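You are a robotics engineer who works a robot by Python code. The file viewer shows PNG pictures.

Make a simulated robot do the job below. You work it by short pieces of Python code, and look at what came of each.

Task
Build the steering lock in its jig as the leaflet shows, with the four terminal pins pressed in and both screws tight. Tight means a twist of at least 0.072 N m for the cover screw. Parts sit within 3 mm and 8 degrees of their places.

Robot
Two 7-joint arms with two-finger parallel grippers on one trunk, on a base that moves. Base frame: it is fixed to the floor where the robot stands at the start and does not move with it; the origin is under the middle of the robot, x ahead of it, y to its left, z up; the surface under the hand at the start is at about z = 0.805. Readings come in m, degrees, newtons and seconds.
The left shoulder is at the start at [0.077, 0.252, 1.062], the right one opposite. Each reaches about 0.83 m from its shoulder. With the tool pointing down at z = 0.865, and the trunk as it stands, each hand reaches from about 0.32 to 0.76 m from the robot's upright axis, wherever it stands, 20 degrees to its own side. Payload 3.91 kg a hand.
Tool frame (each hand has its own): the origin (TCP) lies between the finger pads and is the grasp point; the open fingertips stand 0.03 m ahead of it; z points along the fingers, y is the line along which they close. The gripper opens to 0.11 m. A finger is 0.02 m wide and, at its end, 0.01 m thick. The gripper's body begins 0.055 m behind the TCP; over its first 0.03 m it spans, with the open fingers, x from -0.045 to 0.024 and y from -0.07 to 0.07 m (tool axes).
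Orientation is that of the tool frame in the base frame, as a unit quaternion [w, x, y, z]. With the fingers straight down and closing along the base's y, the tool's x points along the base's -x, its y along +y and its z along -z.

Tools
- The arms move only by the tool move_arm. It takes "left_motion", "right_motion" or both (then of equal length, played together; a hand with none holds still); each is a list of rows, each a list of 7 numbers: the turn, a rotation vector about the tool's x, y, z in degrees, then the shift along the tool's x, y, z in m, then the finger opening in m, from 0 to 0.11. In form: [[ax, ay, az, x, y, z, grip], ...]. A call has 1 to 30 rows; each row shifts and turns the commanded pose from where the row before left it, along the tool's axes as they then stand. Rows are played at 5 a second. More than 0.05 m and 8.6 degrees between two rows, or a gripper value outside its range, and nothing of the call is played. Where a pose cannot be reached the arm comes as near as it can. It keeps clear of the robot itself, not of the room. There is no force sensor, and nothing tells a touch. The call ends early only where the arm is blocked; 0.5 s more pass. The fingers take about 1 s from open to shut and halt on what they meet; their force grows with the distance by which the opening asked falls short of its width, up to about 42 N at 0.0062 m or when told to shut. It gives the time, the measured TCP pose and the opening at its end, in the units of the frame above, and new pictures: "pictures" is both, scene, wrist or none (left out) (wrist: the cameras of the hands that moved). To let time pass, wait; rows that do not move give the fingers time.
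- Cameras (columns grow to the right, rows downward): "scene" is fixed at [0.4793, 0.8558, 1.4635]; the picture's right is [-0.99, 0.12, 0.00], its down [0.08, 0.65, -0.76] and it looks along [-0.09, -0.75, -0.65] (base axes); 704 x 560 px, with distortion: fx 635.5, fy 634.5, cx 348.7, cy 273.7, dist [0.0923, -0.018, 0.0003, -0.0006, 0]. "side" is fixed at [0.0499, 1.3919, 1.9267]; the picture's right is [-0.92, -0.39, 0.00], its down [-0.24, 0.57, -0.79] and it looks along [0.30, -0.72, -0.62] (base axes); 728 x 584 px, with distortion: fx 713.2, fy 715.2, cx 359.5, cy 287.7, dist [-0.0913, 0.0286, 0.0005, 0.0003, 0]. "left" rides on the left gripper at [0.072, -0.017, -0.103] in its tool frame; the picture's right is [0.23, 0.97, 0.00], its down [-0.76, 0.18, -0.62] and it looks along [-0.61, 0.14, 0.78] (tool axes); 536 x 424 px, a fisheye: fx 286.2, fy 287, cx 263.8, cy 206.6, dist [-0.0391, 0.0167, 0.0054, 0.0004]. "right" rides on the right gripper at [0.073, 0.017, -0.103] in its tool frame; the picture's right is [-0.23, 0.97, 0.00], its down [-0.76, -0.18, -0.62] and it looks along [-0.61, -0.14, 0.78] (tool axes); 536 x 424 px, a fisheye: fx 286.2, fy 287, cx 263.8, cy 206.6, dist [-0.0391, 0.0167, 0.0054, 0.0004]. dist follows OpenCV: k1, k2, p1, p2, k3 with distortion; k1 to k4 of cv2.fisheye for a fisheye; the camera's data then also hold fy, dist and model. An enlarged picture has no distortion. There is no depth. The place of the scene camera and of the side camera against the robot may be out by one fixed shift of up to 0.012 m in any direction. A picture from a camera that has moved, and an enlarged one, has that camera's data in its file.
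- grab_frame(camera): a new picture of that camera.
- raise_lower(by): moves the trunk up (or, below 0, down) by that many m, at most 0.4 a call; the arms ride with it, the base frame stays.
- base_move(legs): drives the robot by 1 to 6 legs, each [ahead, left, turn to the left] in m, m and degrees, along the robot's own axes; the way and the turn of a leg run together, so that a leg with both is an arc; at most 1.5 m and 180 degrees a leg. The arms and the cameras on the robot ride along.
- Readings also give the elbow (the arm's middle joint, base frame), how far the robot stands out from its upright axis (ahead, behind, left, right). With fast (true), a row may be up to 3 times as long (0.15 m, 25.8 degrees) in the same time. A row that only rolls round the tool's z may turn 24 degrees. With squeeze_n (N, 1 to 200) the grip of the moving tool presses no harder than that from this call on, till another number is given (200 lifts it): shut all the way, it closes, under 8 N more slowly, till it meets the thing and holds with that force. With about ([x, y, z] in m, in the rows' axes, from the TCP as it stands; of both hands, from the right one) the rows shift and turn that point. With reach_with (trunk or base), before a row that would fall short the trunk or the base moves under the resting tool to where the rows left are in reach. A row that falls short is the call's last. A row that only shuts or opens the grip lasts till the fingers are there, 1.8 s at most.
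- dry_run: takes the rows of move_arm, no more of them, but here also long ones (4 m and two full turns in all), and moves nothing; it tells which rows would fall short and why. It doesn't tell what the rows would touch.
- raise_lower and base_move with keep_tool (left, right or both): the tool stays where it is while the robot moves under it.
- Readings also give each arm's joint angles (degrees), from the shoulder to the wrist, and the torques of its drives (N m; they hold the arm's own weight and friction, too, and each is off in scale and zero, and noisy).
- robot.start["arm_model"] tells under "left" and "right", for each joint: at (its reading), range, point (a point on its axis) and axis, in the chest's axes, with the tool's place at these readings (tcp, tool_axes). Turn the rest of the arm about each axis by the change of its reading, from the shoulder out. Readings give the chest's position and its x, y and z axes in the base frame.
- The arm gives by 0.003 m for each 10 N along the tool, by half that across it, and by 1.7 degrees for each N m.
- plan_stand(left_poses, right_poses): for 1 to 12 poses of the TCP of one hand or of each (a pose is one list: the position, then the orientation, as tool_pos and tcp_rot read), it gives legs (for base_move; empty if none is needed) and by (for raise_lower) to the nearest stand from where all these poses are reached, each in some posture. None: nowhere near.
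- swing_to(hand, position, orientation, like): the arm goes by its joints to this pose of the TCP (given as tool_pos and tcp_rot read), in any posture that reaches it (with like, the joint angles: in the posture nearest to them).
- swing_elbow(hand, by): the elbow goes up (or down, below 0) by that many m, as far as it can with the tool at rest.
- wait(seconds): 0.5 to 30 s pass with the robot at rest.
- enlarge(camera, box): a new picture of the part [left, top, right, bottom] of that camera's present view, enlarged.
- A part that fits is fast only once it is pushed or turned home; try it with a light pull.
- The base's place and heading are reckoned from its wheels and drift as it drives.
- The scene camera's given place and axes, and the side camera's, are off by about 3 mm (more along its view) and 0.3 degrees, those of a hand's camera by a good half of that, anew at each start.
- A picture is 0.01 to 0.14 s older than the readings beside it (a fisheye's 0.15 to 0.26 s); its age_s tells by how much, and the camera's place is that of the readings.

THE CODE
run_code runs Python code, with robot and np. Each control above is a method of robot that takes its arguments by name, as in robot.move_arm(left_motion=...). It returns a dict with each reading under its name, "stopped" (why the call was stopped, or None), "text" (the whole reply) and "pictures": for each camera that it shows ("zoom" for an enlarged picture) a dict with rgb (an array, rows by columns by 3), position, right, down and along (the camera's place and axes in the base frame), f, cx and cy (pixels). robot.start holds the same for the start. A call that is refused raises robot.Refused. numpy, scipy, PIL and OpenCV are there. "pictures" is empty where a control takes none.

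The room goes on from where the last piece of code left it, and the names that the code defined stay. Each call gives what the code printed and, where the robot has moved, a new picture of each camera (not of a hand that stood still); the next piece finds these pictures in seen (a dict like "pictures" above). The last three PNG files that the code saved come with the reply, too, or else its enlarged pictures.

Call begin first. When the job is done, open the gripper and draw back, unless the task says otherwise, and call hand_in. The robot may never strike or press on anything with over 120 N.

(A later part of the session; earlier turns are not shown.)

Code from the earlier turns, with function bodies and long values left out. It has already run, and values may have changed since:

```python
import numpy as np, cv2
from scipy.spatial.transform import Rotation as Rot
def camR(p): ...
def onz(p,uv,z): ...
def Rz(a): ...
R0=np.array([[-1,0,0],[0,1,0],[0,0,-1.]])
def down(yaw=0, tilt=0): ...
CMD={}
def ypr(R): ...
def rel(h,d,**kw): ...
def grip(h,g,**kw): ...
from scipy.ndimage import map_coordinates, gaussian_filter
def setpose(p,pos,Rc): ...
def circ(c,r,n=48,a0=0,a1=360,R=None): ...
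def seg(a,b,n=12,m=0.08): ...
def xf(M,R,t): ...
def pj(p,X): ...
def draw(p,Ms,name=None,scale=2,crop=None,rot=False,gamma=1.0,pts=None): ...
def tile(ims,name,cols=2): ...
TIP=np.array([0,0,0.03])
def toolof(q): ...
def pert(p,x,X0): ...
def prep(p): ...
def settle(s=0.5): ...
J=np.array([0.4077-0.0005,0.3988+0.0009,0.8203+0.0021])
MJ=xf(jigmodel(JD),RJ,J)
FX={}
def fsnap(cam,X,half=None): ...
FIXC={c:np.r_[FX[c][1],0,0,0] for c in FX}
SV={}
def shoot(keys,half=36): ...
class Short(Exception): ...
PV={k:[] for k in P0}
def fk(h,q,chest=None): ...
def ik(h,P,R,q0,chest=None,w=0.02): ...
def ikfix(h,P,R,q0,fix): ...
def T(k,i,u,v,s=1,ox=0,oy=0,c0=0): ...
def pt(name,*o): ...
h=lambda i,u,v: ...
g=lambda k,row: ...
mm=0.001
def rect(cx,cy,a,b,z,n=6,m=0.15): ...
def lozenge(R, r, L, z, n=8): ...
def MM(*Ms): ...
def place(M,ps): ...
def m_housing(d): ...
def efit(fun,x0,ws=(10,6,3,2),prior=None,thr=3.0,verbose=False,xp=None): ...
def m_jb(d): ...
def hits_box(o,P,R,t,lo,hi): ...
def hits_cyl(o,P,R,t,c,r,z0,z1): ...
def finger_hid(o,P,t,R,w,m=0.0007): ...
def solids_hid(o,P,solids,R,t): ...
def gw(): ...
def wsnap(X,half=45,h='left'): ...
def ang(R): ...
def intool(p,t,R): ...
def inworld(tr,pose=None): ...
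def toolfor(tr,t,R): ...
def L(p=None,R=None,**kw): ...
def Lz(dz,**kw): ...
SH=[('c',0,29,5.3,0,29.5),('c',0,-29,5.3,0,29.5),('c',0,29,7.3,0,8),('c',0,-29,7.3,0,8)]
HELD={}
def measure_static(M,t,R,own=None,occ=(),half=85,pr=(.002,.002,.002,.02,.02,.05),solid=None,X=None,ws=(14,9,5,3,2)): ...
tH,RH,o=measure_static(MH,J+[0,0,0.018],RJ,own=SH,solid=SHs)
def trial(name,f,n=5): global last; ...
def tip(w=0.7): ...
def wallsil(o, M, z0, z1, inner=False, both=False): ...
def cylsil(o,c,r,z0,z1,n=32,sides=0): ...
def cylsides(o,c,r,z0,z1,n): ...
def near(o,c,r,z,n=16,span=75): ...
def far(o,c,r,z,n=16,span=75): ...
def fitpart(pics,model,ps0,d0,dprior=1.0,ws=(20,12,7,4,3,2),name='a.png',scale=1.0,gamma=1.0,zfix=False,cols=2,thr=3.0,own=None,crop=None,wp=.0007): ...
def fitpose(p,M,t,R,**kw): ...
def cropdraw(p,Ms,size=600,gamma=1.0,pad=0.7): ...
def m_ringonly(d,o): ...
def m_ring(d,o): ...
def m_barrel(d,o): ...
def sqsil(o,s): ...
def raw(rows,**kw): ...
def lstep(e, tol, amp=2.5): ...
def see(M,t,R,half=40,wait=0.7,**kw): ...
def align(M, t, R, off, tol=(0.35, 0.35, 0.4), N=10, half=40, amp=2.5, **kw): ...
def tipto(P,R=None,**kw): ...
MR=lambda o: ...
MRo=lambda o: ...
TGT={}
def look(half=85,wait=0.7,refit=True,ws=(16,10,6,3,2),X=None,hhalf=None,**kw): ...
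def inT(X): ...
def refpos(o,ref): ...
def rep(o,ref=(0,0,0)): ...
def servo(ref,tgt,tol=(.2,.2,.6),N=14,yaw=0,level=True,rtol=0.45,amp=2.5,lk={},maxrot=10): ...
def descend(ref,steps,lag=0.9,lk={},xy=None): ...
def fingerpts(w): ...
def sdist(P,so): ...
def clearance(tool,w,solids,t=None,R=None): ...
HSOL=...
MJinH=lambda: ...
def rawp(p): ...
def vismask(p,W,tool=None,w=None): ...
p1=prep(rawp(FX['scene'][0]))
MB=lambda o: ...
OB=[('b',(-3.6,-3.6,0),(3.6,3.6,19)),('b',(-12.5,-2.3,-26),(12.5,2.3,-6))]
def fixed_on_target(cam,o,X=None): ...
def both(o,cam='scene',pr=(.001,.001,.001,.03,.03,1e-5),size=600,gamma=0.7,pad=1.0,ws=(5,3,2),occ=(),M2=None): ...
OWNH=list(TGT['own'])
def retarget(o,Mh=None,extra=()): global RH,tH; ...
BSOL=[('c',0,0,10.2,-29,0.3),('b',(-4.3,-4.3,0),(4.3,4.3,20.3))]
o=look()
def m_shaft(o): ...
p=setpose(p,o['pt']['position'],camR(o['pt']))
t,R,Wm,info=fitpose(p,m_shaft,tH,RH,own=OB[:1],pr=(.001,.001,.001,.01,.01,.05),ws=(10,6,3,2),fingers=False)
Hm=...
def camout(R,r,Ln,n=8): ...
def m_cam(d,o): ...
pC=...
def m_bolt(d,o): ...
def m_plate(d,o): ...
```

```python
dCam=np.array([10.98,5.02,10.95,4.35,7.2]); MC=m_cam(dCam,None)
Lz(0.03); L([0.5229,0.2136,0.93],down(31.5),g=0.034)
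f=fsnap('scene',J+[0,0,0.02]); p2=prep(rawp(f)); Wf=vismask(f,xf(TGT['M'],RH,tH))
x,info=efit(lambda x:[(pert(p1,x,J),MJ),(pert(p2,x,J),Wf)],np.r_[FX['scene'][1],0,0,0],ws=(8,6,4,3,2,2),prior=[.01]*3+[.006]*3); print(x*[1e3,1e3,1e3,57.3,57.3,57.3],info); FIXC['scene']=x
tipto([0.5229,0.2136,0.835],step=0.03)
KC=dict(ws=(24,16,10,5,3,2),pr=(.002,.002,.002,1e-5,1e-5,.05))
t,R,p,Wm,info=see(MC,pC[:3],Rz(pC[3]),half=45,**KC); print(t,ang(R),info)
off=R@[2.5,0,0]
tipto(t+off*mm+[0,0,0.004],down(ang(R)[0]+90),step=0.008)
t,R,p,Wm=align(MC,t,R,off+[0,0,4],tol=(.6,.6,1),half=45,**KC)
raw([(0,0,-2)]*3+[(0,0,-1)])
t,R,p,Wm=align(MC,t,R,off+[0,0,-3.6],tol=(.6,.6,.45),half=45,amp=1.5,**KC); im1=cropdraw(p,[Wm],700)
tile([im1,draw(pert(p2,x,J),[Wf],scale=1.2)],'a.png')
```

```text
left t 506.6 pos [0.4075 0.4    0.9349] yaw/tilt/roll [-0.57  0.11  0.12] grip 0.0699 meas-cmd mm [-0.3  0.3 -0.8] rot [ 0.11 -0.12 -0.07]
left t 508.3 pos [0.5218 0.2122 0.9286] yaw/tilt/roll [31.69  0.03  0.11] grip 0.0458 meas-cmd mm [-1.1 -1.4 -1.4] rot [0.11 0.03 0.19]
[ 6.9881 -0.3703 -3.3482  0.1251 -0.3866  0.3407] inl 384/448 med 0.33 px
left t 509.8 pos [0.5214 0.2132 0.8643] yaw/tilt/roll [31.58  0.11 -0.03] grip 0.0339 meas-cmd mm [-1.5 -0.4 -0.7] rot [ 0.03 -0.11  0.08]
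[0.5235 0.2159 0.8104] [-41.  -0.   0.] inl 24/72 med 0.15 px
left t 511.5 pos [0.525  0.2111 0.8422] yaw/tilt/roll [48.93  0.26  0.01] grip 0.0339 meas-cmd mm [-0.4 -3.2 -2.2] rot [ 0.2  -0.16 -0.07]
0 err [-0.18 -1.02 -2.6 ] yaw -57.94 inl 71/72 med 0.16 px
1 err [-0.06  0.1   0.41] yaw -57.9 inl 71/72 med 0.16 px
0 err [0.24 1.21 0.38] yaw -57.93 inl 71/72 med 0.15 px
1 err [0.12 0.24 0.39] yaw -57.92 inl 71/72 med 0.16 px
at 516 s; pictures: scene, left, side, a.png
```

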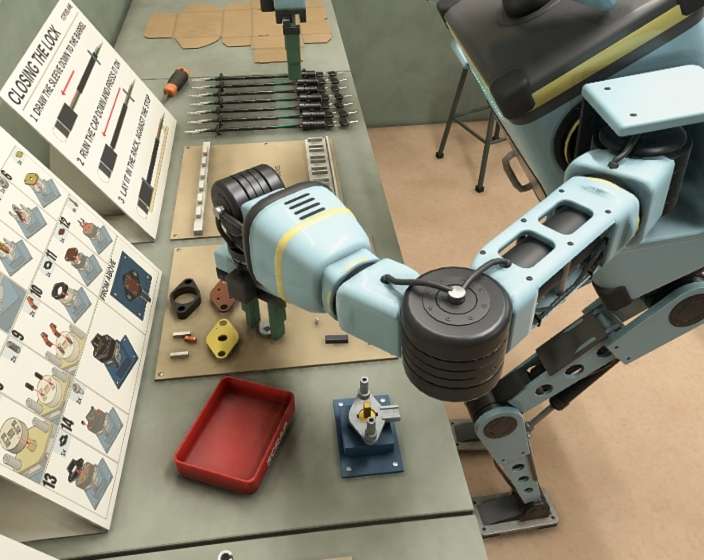

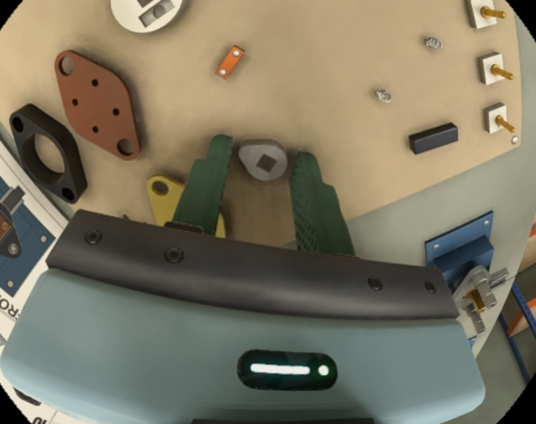

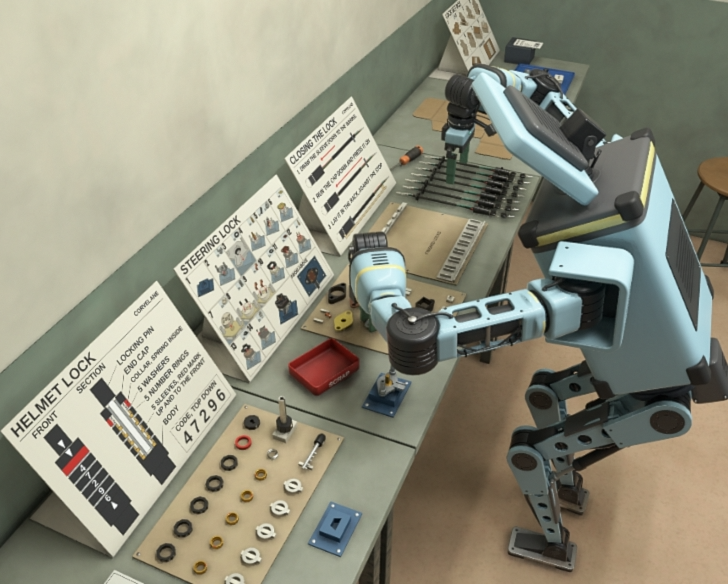

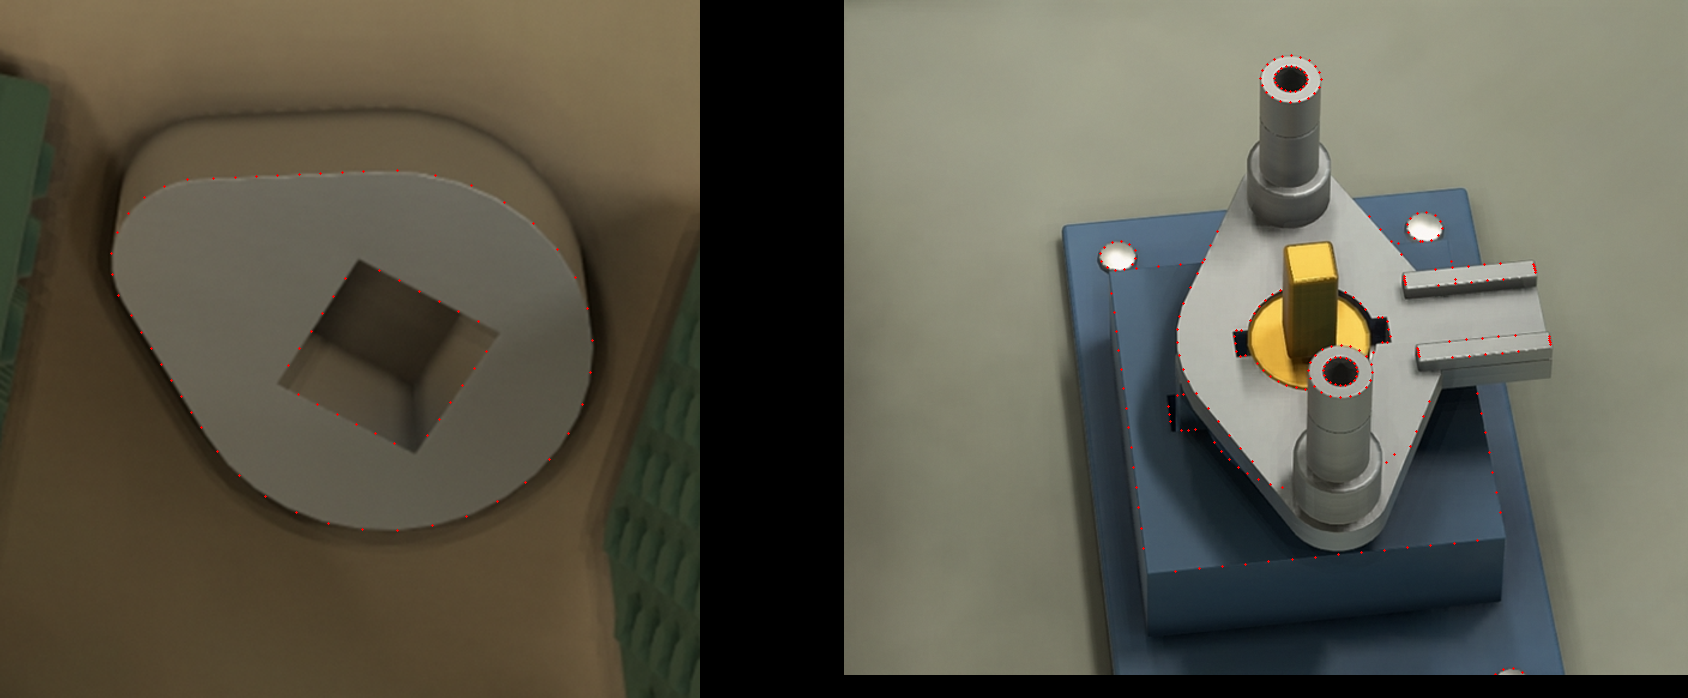

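```python
lib11=r'''
def coarse(p,W,rad):
    # best shift of the projected outline in the picture, by edge strength
    g=p['_g']; key='_G'
    if key not in p:
        gs=gaussian_filter(g,(1.0,1.0,0)); p[key]=np.stack(np.gradient(gs,axis=(1,0)),-1)
    G=p[key]; H,Wd=G.shape[:2]
    uv=pj(p,W[:,:3]); t=pj(p,W[:,:3]+W[:,3:]*1e-4)-uv; t/=np.linalg.norm(t,axis=1)[:,None]+1e-12; nr=np.c_[-t[:,1],t[:,0]]
    s=np.arange(-rad,rad+.1,1.5); D=np.stack(np.meshgrid(s,s),-1).reshape(-1,2)
    Q=np.round(uv[None]+D[:,None]).astype(int); ok=(Q[...,0]>=0)&(Q[...,0]<Wd)&(Q[...,1]>=0)&(Q[...,1]<H)
    v=G[np.clip(Q[...,1],0,H-1),np.clip(Q[...,0],0,Wd-1)]
    a=np.linalg.norm((v*nr[None,:,None,:]).sum(-1),axis=-1)*ok
    sc=(a/(a+4)).mean(1)*np.exp(-0.08*(np.linalg.norm(D,axis=1)/rad)**2)
    return D[np.argmax(sc)],sc.max()
def qual(info):
    a,b=map(int,info.split()[1].split('/')); return a/max(b,1)
def fitrob(p,M,t,R,rad=4.0,dz=(0,),dyaw=(0,),minq=0.6,**kw):
    t=np.array(t,float); best=None
    for z in dz:
      for yw in dyaw:
        t1=t+[0,0,z*mm]; R1=Rz(yw)@R
        Mv=M(R1.T@(p['position']-t1)*1000) if callable(M) else M; W=xf(Mv,R1,t1); o=p['position']; hid=np.zeros(len(W),bool)
        if kw.get('fingers',True) and p['cam']=='left': hid|=finger_hid(o,W[:,:3],*toolof(p),p.get('w',gw()))
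        if kw.get('own'): hid|=solids_hid(o,W[:,:3],kw['own'],R1,t1)
        for so,to,Ro in kw.get('occ',()): hid|=solids_hid(o,W[:,:3],so,Ro,to)
        dep=(t1-o)@p['along']; d,s=coarse(p,W[~hid],rad*mm*p['f']/dep)
        if best is None or s>best[0]: best=(s,onz(p,pj(p,t1[None])[0]+d,t1[2]),R1)
    kw.setdefault('ws',(7,5,3,2))
    t2,R2,Wm,info=fitpose(p,M,best[1],best[2],**kw)
    if qual(info)<minq: draw(p,[Wm],'fail.png',1.6); raise Short('poor fit '+info)
    return t2,R2,Wm,info
def see(M,t,R,half=40,wait=0.7,**kw):
    if wait: settle(wait)
    p=wsnap(t,half); t2,R2,Wm,info=fitrob(p,M,t,R,**kw); return t2,R2,p,Wm,info
'''
open('lib11.py','w').write(lib11); exec(lib11)
KC=dict(pr=(.002,.002,.002,1e-5,1e-5,.05))
off=R@[2.5,0,0]
tipto(t+(off+[0,0,-3.0])*mm,down(ang(R)[0]+90),astep=4)
t,R,p,Wm=align(MC,t,R,off+[0,0,-3.6],tol=(.5,.5,.45),half=45,amp=1.5,**KC); im1=cropdraw(p,[Wm],700); print(ang(R),ypr(CMD['left'][1]))
grip('left',0.0,squeeze_n=12); settle(0.7); print(gw())
KH=dict(pr=(.001,.001,.001,.03,.03,.05),rad=1.5)
t,R,p,Wm,info=see(MC,t,R,half=45,**KH); tr=intool(p,t,R); print(tr[0]*1000,ang(R),info)
Lz(0.008,step=0.004); Lz(0.03,step=0.02)
t,R,p,Wm,info=see(MC,*inworld(tr),half=45,**KH); tr=intool(p,t,R); print(tr[0]*1000,ang(R),info)
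tile([im1,cropdraw(p,[Wm],700)],'a.png')
```

```text
left t 518.0 pos [0.5238 0.2136 0.8388] yaw/tilt/roll [31.94  0.25  0.05] grip 0.0339 meas-cmd mm [-1.   0.1 -1.8] rot [ 0.17 -0.19 -0.14]
0 err [-0.29 -0.23  0.58] yaw -58.11 inl 71/72 med 0.11 px
1 err [-0.29 -0.24  0.57] yaw -58.1 inl 71/72 med 0.11 px
2 err [-0.31 -0.27 -0.43] yaw -58.11 inl 71/72 med 0.11 px
[-58.11  -0.    -0.  ] [32.08 -0.    0.  ]
left t 522.4 pos [0.5239 0.2136 0.8388] yaw/tilt/roll [31.94  0.36  0.02] grip 0.0263 meas-cmd mm [-0.9  0.1 -1.2] rot [ 0.21 -0.3  -0.14]
0.0263
[-0.2615  2.4157 25.6576] [-58.18  -0.06  -0.34] inl 60/61 med 0.07 px
left t 524.5 pos [0.5231 0.2138 0.8459] yaw/tilt/roll [31.94  0.25  0.05] grip 0.0263 meas-cmd mm [-1.7  0.3 -2.1] rot [ 0.17 -0.19 -0.14]
left t 525.3 pos [0.5236 0.2138 0.8764] yaw/tilt/roll [31.94  0.36  0.02] grip 0.0263 meas-cmd mm [-1.2  0.3 -1.6] rot [ 0.21 -0.3  -0.14]
[-0.2353  2.4085 25.6465] [-58.06  -0.02  -0.39] inl 61/61 med 0.13 px
at 526 s; pictures: scene, left, side, a.png
```

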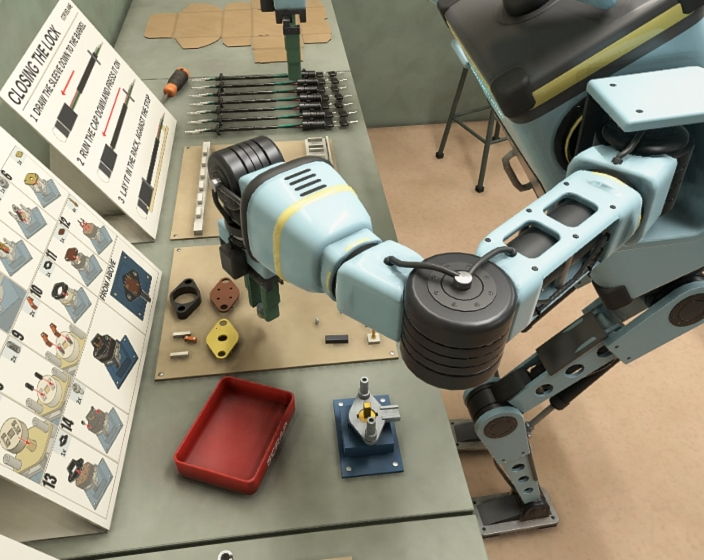

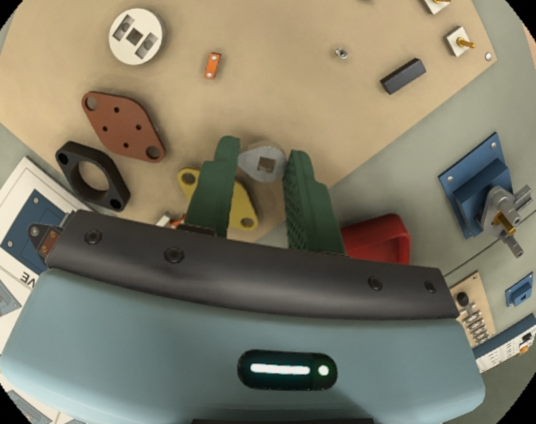

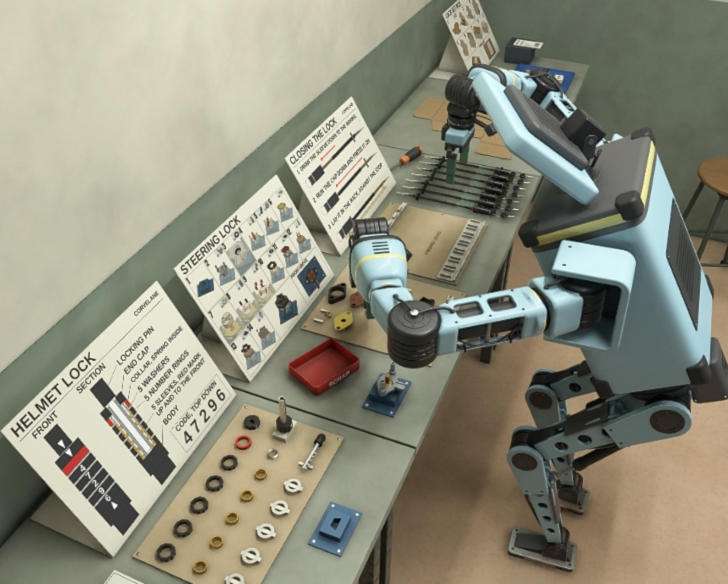

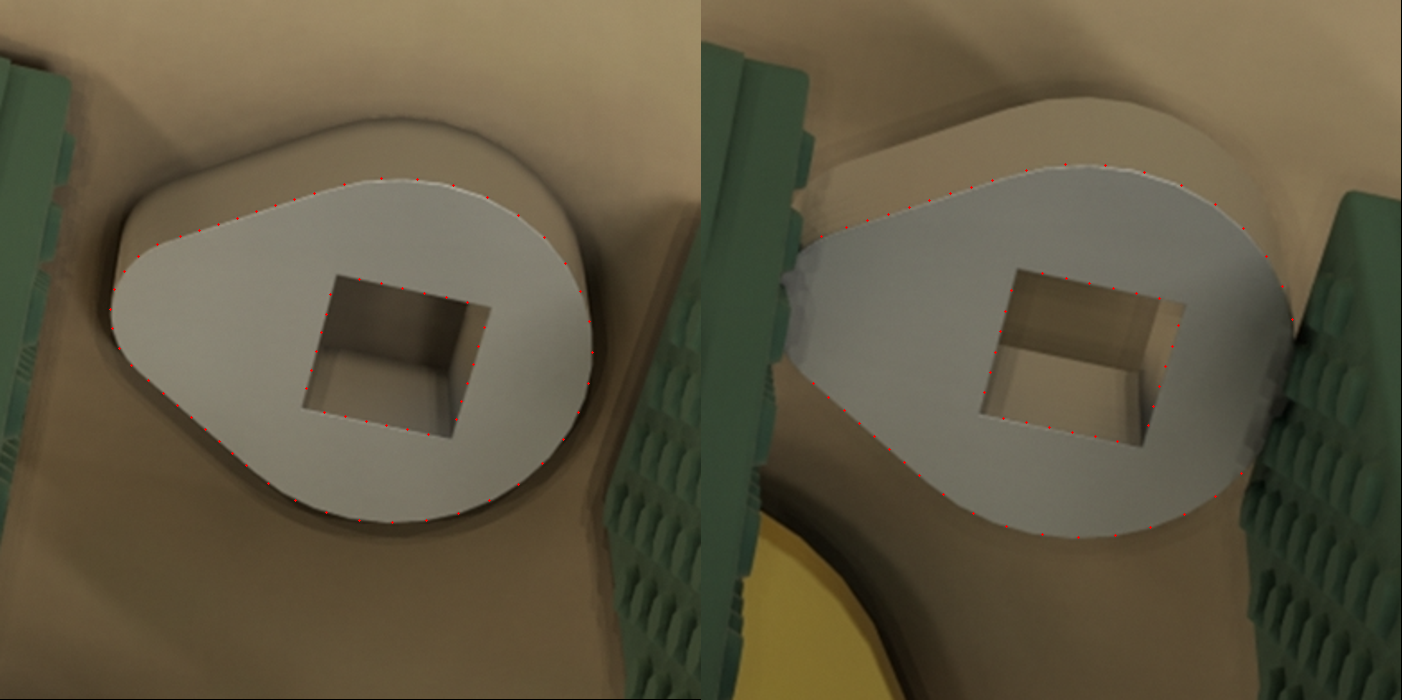

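```python
lib12=r'''
def look(half=85,wait=0.7,refit=True,X=None,rad=3.5,**kw):
    if wait: settle(wait)
    tt,Rt=TGT['t'],TGT['R']; occ=list(TGT.get('occ',[])); Ws=[]; i1=''
    p=wsnap(X if X is not None else TGT.get('X',tt),half); ph=p
    if HELD:
        t,R=inworld(HELD['tr'])
        if HELD.get('half') and (refit or kw.get('close')): ph=wsnap(t+R@np.array(HELD.get('c',(0,0,0)))*mm,HELD['half'])
        if refit:
            t,R,W1,i1=fitpose(ph,HELD['M'],t,R,own=HELD.get('own'),pr=HELD.get('pr',(.002,.002,.002,.02,.02,.03)),ws=HELD.get('ws',(8,5,3,2)),occ=HELD.get('occ',()),thr=HELD.get('thr',3.0))
            if qual(i1)>HELD.get('minq',0.55): HELD['tr']=intool(p,t,R)
            else: i1+=' POOR, not used'; t,R=inworld(HELD['tr'])
        else:
            M=HELD['M']; W1=xf(M(R.T@(p['position']-t)*1000) if callable(M) else M,R,t)
        occ.append((HELD['solid'],t,R)); Ws.append(W1)
    tj,Rj,W2,i2=fitrob(p,TGT['M'],tt,Rt,rad=rad,occ=occ,own=TGT.get('own'),pr=(.003,.003,.003,.004,.004,.01),ws=(8,5,3,2)); Ws.append(W2)
    Rw=Rt@Rj.T; tw=tt-Rw@tj
    c,Rc=p['cmd']['left']; tool=(Rw@c+tw,Rw@Rc)
    tipe=tool[0]+tool[1]@TIP-c-Rc@TIP
    CMD['left']=(c+tipe,Rc)
    out=dict(p=p,ph=ph,W=Ws,tool=tool,info=(i1,i2),pt=setpose(p,Rw@p['position']+tw,Rw@camR(p)),pht=setpose(ph,Rw@ph['position']+tw,Rw@camR(ph)),tipe=tipe*1000)
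    if HELD: out['part']=inworld(HELD['tr'],tool)
    return out
def closeup(o,X,half=36):
    p=wsnap(X,half); return setpose(p,o['pt']['position'],camR(o['pt']))
def fit2(o,ps,M,t,R,own=None,occ=(),pr=(.001,.001,.001,.01,.01,.05),ws=(6,4,3,2),size=600,gamma=1.0,pad=0.9,thr=3.0):
    Ms=[]
    for p in ps:
        Mv=M(R.T@(p['position']-t)*1000) if callable(M) else M; W=xf(Mv,R,t); P=W[:,:3]; c=p['position']
        hid=finger_hid(c,P,*o['tool'],gw())|solids_hid(c,P,own or [],R,t)|solids_hid(c,P,list(occ),TGT['R'],TGT['t'])
        if HELD: hid|=solids_hid(c,P,HELD['solid'],o['part'][1],o['part'][0])
        Ms.append((Mv[~hid],Mv))
    g=lambda x:(t+x[:3],Rot.from_rotvec(x[3:]).as_matrix()@R)
    x,info=efit(lambda x:[(p,xf(M[0],g(x)[1],g(x)[0])) for p,M in zip(ps,Ms) if len(M[0])],np.zeros(6),ws=ws,prior=pr,thr=thr)
    t2,R2=g(x); print('fit2 at',inT(t2).round(2),'ypr',ang(TGT['R'].T@R2),info,[len(M[0]) for M in Ms]); ims=[]
    for p,M in zip(ps,Ms):
        uv=pj(p,xf(M[1],R2,t2)[:,:3]); c=(uv.min(0)+uv.max(0))/2; h=(uv.max(0)-uv.min(0)).max()*pad+8
        ims.append(draw(p,[xf(M[0],R2,t2)] if len(M[0]) else [],scale=size/(2*h),gamma=gamma,crop=(c[0]-h,c[1]-h,c[0]+h,c[1]+h)))
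    return t2,R2,ims
def partto(ref,tgt,yaw=0,**kw):
    # move so that the held part's point ref comes to tgt (target frame), part level
    R=TGT['R']@Rz(yaw); t=TGT['t']+TGT['R']@np.array(tgt,float)*mm-R@np.array(ref,float)*mm
    return L(*toolfor(HELD['tr'],t,R),**kw)
'''
open('lib12.py','w').write(lib12); exec(lib12)
HELD.clear(); HELD.update(M=MC,solid=[('c',0,0,11.6,-7.5,0.3),('c',11,0,5.6,-7.5,0.3)],tr=tr,pr=(.001,.001,.0005,.01,.01,.03),half=42)
Lz(0.05); partto((0,0,-7),(0,0,50))
def m_sq(o):
    s=3.98; return MM(wallsil(o,rect(0,0,s,s,0,8),-.45,-.15)[:0],rect(0,0,3.9,3.9,-.1,8),*[seg((sx*3.88,sy*3.88,-14),(sx*3.88,sy*3.88,-1),8) for sx,sy in sqsil(o,s)])
partto((0,0,-7),(0,0,42)); o=look(); retarget(o); o=look(wait=0); rep(o,(0,0,-7))
f,Wt=fixed_on_target('scene',o); tS,RS,ims=fit2(o,[closeup(o,tH+[0,0,0.015]),f],m_sq,tH+RH@[0.0004,0,0.0197],RH,occ=SH,ws=(10,6,4,3,2))
tile([draw(o['p'],o['W'],scale=1.1)]+ims,'a.png',3)
```

```text
left t 526.8 pos [0.5245 0.2118 0.9253] yaw/tilt/roll [31.94  0.25  0.05] grip 0.0263 meas-cmd mm [-0.3 -1.7 -2.7] rot [ 0.17 -0.19 -0.14]
left t 528.8 pos [0.4104 0.3989 0.9209] yaw/tilt/roll [89.84  0.65  0.  ] grip 0.0263 meas-cmd mm [ 1.5 -0.3 -1.4] rot [0.18 0.21 0.02]
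left t 529.4 pos [0.4093 0.3995 0.9116] yaw/tilt/roll [89.84  0.65  0.  ] grip 0.0263 meas-cmd mm [ 0.4  0.3 -2.7] rot [0.18 0.21 0.02]
housing in jig [-0.37 -0.23 17.56] [-0.02 -0.26  0.22] inl 167/171 med 0.18 px inl 51/57 med 0.15 px
ref [ 0.25  0.08 41.42] ypr [-0.17 -0.01 -0.01] | in tool [-0.24  2.42 25.66] | tip [ 2.65 -0.11 44.07] ('inl 47/61 med 0.12 px', 'inl 218/227 med 0.19 px')
scene trim [ 0.02 -0.49 -0.02] inl 192/270 med 0.34 px
fit2 at [ 0.53  0.01 20.47] ypr [ 1.13  0.02 -0.2 ] inl 60/74 med 0.32 px [26, 48]
at 530 s; pictures: scene, left, side, a.png
```

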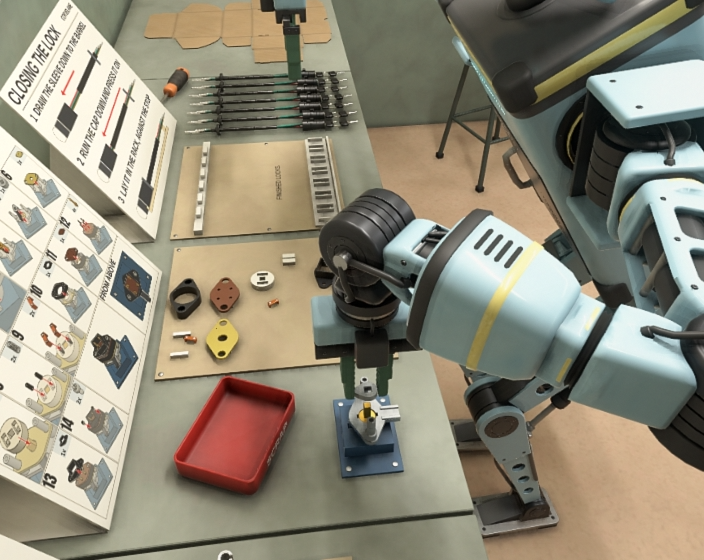

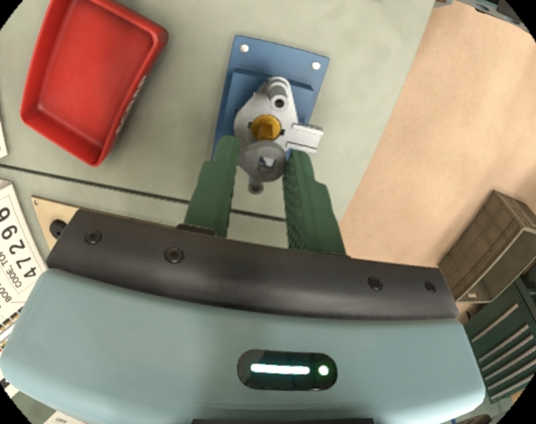

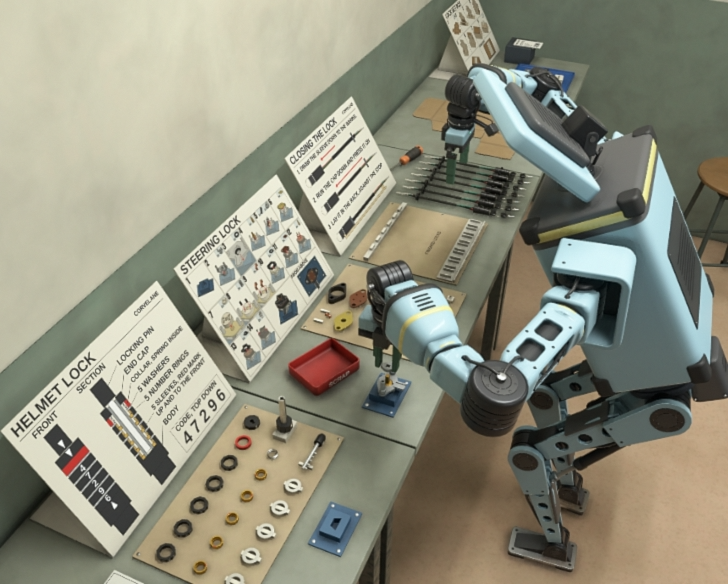

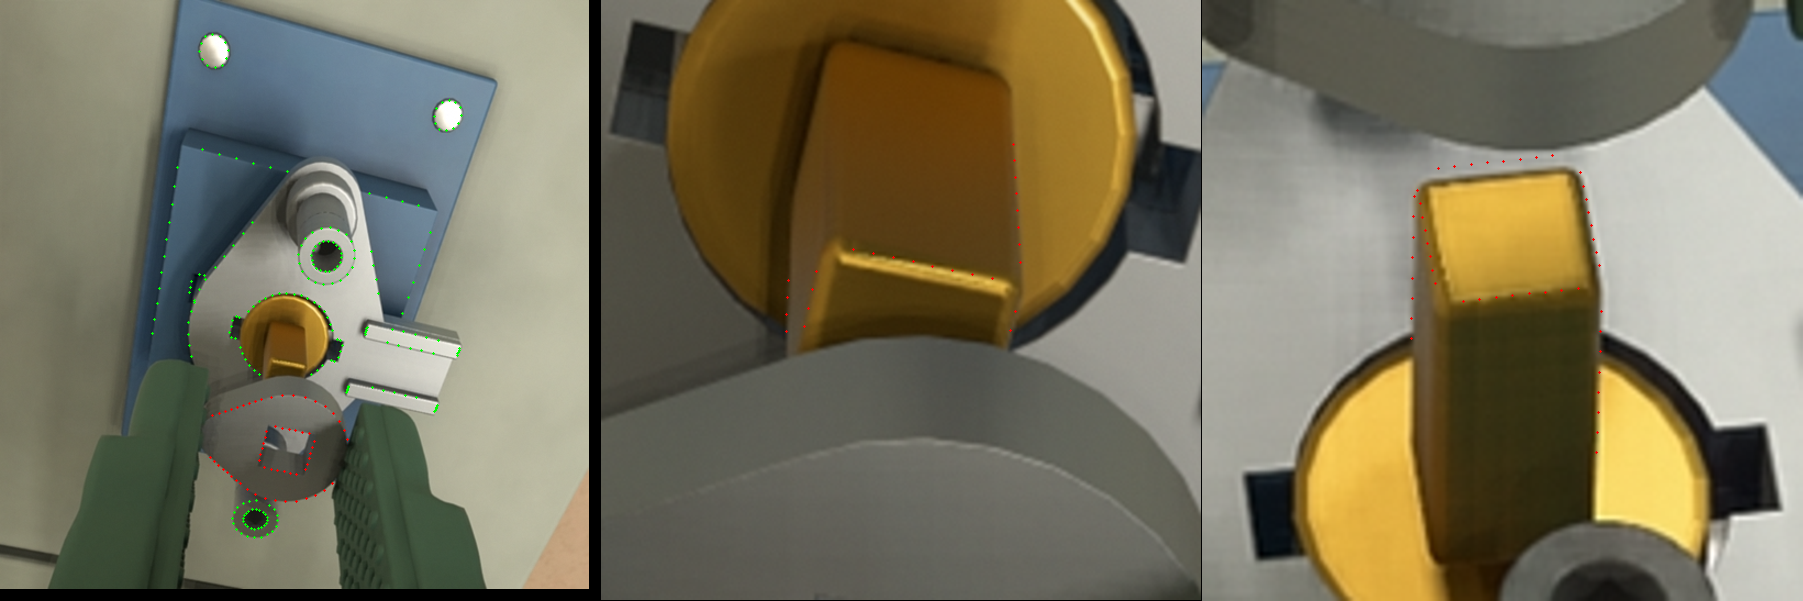

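```python
lib13=r'''
def rbox(o,c,h,r,n=8,m=0.08,skip=None,ref=None):
    # outline of a box with rounded edges (mm) seen from o
    c=np.array(c,float); hi=np.array(h,float)-r; M=[]; hr=hi if ref is None else np.array(ref,float)
    for ax in range(3):
        a,b=[k for k in range(3) if k!=ax]
        for sa in(-1,1):
            for sb in(-1,1):
                if (sa*(o[a]-c[a])>hr[a])==(sb*(o[b]-c[b])>hr[b]): continue
                if skip and skip(ax,a,sa,b,sb): continue
                p=c.copy(); p[a]+=sa*hi[a]; p[b]+=sb*hi[b]; T=np.eye(3)[ax]
                nn=np.cross(T,o-p); nn/=np.linalg.norm(nn)
                if nn[a]*sa+nn[b]*sb<0: nn=-nn
                p=p+nn*r; M.append(seg(p-T*hi[ax],p+T*hi[ax],n,m))
    return np.vstack(M)
nobottom=lambda ax,a,sa,b,sb:(b==2 and sb<0)
'''
open('lib13.py','w').write(lib13); exec(lib13)
def m_sq(o): return MM(rbox(o,(0,0,-7),(4,4,7),0.7,10,skip=nobottom))
rel('left',[0,0.016,0.002]); o=look(); retarget(o); o=look(wait=0); f,Wt=fixed_on_target('scene',o)
tS,RS,ims=fit2(o,[closeup(o,tH+[0,0,0.012]),f],m_sq,tH+RH@[0.0004,0,0.0197],RH,occ=SH,ws=(8,6,4,3,2),pr=(.001,.001,.0005,.003,.003,.05))
tile(ims,'a.png',2)
```

```text
left t 530.7 pos [0.409  0.4145 0.9127] yaw/tilt/roll [89.84  0.49  0.  ] grip 0.0263 meas-cmd mm [-0.2 -0.4 -3.3] rot [0.02 0.21 0.02]
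housing in jig [-0.34 -0.18 17.41] [ 0.08 -0.36  0.11] inl 140/145 med 0.15 px inl 66/75 med 0.21 px
scene trim [ 0.   -0.58 -0.35] inl 141/194 med 0.32 px
fit2 at [ 0.4   0.38 19.21] ypr [ 0.43 -0.02 -0.01] inl 38/42 med 0.13 px [40, 2]
at 531 s; pictures: scene, left, side, a.png
```

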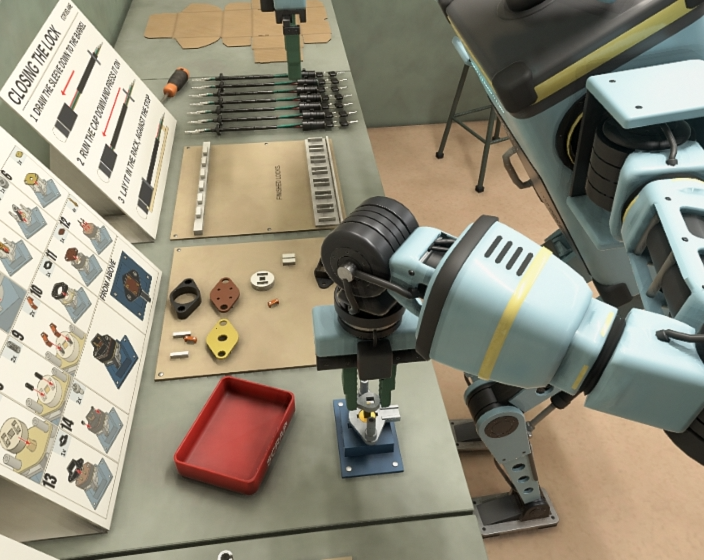

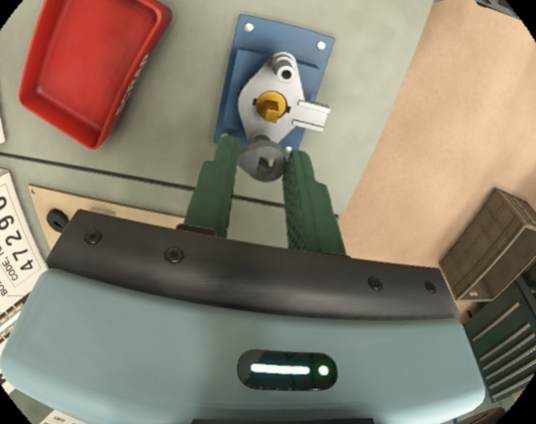

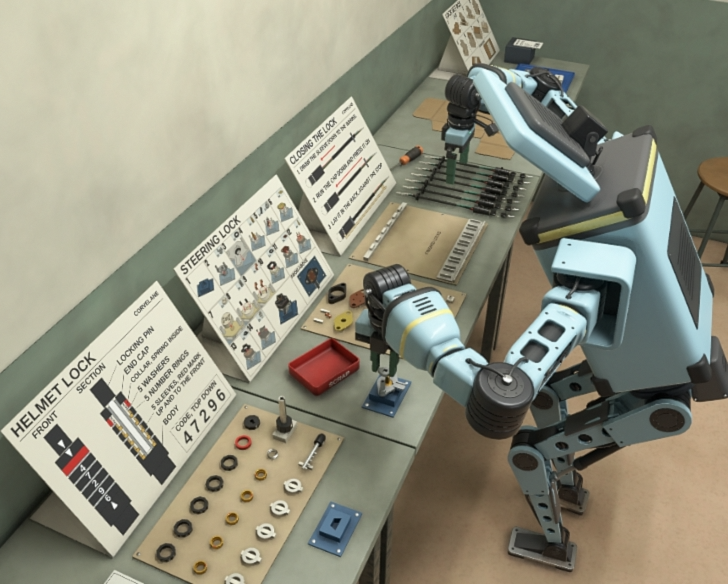

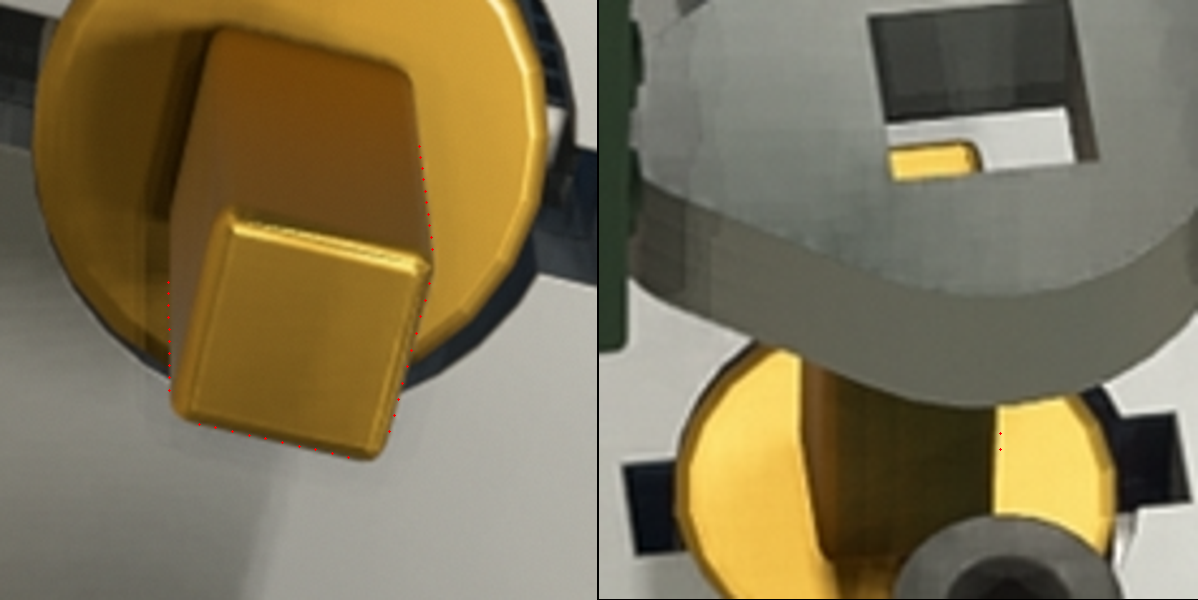

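```python
partto((0,0,-7),(0.42,0.25,40),yaw=0.4); partto((0,0,-7),(0.42,0.25,24),yaw=0.4,step=0.008)
o,ok=servo((0,0,-7),(0.42,0.25,21.3),tol=(.22,.22,.7),yaw=0.4,level=False); print(ok,clearance(o['tool'],gw(),HSOL))
im1=cropdraw(o['ph'],o['W'][:1],650)
if ok: o,ok=descend((0,0,-7),[4,4,6,6],lag=1.3)
print(clearance(o['tool'],gw(),HSOL)); tile([im1,cropdraw(o['ph'],o['W'][:1],650)],'a.png')
```

```text
left t 532.0 pos [0.4106 0.3982 0.9121] yaw/tilt/roll [90.32  0.49 -0.16] grip 0.0263 meas-cmd mm [ 1.3 -0.9 -0.5] rot [-0.17  0.08  0.14]
left t 532.9 pos [0.408  0.3989 0.8965] yaw/tilt/roll [90.32  0.4  -0.08] grip 0.0263 meas-cmd mm [-1.4 -0.2 -0.1] rot [-0.25  0.16  0.14]
0 err [-0.74 -0.05  3.04] rot [-0.   -0.   -0.03] ('inl 52/61 med 0.20 px', 'inl 189/205 med 0.23 px')
1 err [-0.38  0.24  0.28] rot [-0.   -0.   -0.08] ('inl 56/61 med 0.19 px', 'inl 185/204 med 0.23 px')
2 err [0.1  0.08 0.06] rot [-0.  -0.  -0.1] ('inl 53/61 med 0.17 px', 'inl 187/204 med 0.26 px')
True [17.0, 16.0, 22.5, 21.8, 21.8, 21.7, 24.5]
ref [ 0.51  0.36 21.32] ypr [0.38 0.07 0.61] | in tool [-0.63  2.51 26.36] | tip [ 3.02 -0.29 24.66] ('inl 54/61 med 0.18 px', 'inl 189/205 med 0.25 px')
lag 0.12 ref [ 0.58  0.4  17.44] ypr [ 0.35 -0.    0.52] | in tool [-0.62  2.51 26.34] | tip [ 3.08 -0.22 20.76] ('inl 60/61 med 0.15 px', 'inl 178/199 med 0.26 px')
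lag 0.32 ref [ 0.6   0.29 13.7 ] ypr [0.46 0.15 0.56] | in tool [-0.62  2.49 26.34] | tip [ 3.1  -0.33 17.03] ('inl 55/61 med 0.19 px', 'inl 173/196 med 0.25 px')
lag 0.45 ref [0.44 0.27 7.99] ypr [0.58 0.17 0.5 ] | in tool [-0.52  2.48 26.17] | tip [ 2.93 -0.25 11.15] ('inl 52/61 med 0.13 px', 'inl 144/180 med 0.29 px')
lag 0.41 ref [0.09 0.41 2.18] ypr [0.58 0.24 0.53] | in tool [-0.54  2.49 26.19] | tip [ 2.6  -0.14  5.36] ('inl 41/61 med 0.14 px', 'inl 101/133 med 0.30 px')
[16.3, 15.4, 15.0, 14.4, 2.5, 2.3, 5.2]
at 543 s; pictures: scene, left, side, a.png
```

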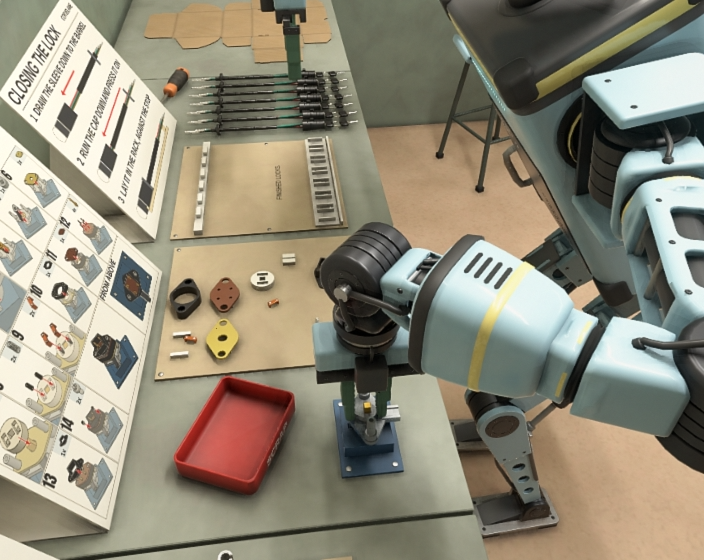

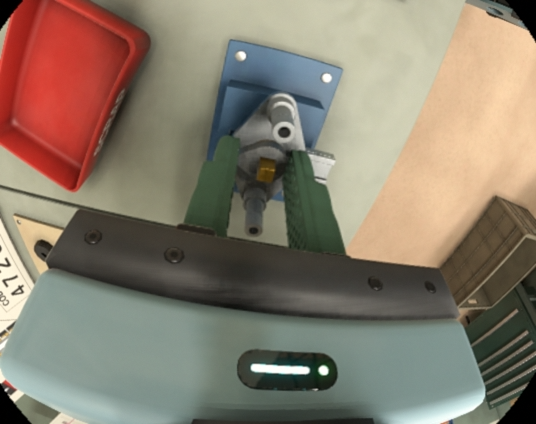

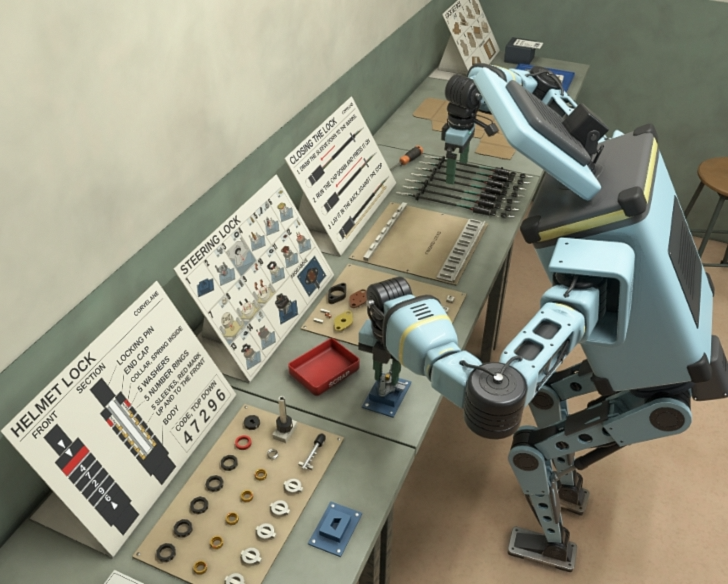

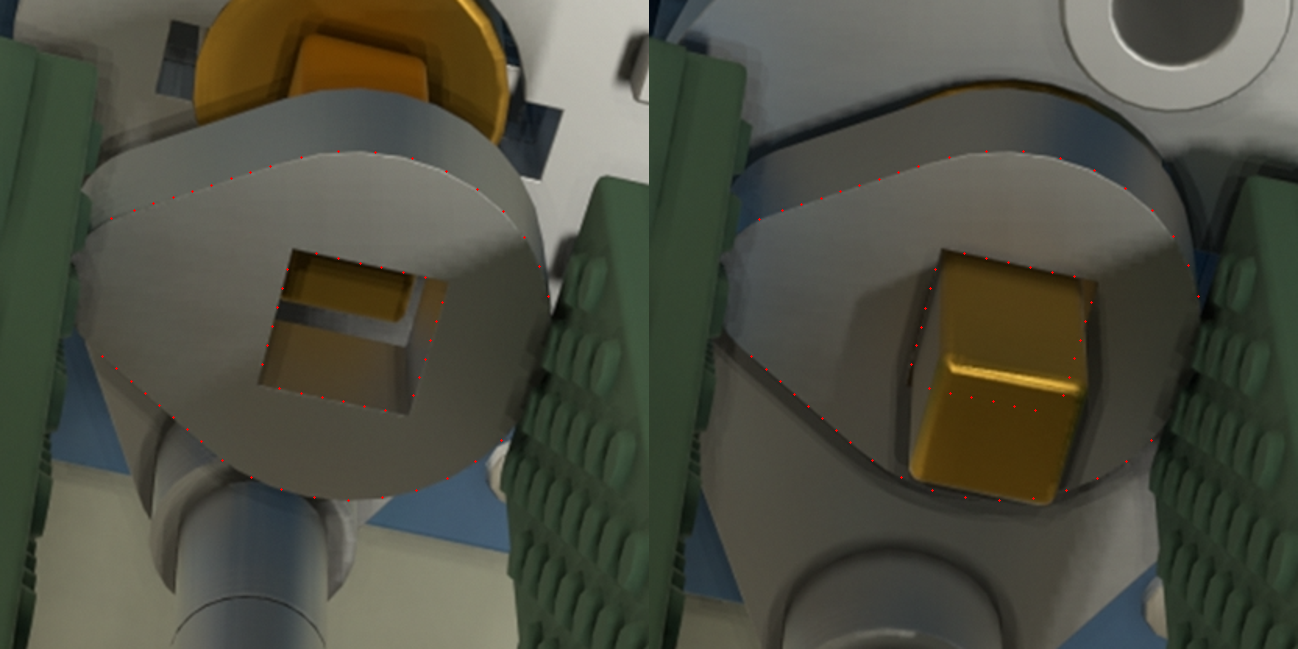

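```python
o,ok=descend((0,0,-7),[2],lag=1.3,lk=dict(refit=False))
grip('left',0.031); settle(0.4); HELD.clear(); Lz(0.045,step=0.008)
CSOL=[('c',0,0,11.4,0,7.4),('c',11,0,5.4,0,7.4)]
TGT['own']=OWNH+BSOL+CSOL; TGT['hown']=SH+BSOL[1:]+CSOL
L([J[0],J[1],0.915],down(0),g=0.07); o=look(); retarget(o); o=look(wait=0); f,Wt=fixed_on_target('scene',o)
tC,RC,ims=fit2(o,[closeup(o,tH+[0.002,0,0.007],40),f],MC,tH+RH@[0.0004,0,0.007],RH,occ=SH+BSOL[1:],ws=(8,6,4,3,2))
def m_bolt(d,o): return MM(rbox(o,(0,0,-d[2]/2),(d[0],d[1],d[2]/2),0.6,8))
pBo,dBo,_=fitpart(PV['bolt'],m_bolt,[0.4264,0.2439,0.8122,-4.5],[16,5,7],crop=480,cols=3,name='b.png',ws=(12,8,5,3,2))
tile(ims,'a.png')
```

```text
ref [0.09 0.39 2.19] ypr [0.57 0.24 0.52] | in tool [-0.54  2.49 26.19] | tip [ 2.61 -0.15  5.37] ('', 'inl 100/133 med 0.31 px')
lag 0.07 ref [0.08 0.38 0.26] ypr [0.54 0.23 0.51] | in tool [-0.54  2.49 26.19] | tip [ 2.6  -0.16  3.44] ('', 'inl 96/126 med 0.33 px')
left t 544.3 pos [0.4105 0.3978 0.8712] yaw/tilt/roll [90.32  0.49 -0.16] grip 0.0307 meas-cmd mm [ 1.2 -1.2 -2.1] rot [-0.17  0.08  0.14]
Traceback (most recent call last):
  File "code68", line 3, in <module>
    grip('left',0.031); settle(0.4); HELD.clear(); Lz(0.045,step=0.008)
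                        ~~~~~~^^^^^
Refused: 0.4 is not a number from 0.5 to 30
at 544 s; pictures: scene, left, side, 1135_zoom.png, 1138_zoom.png
```

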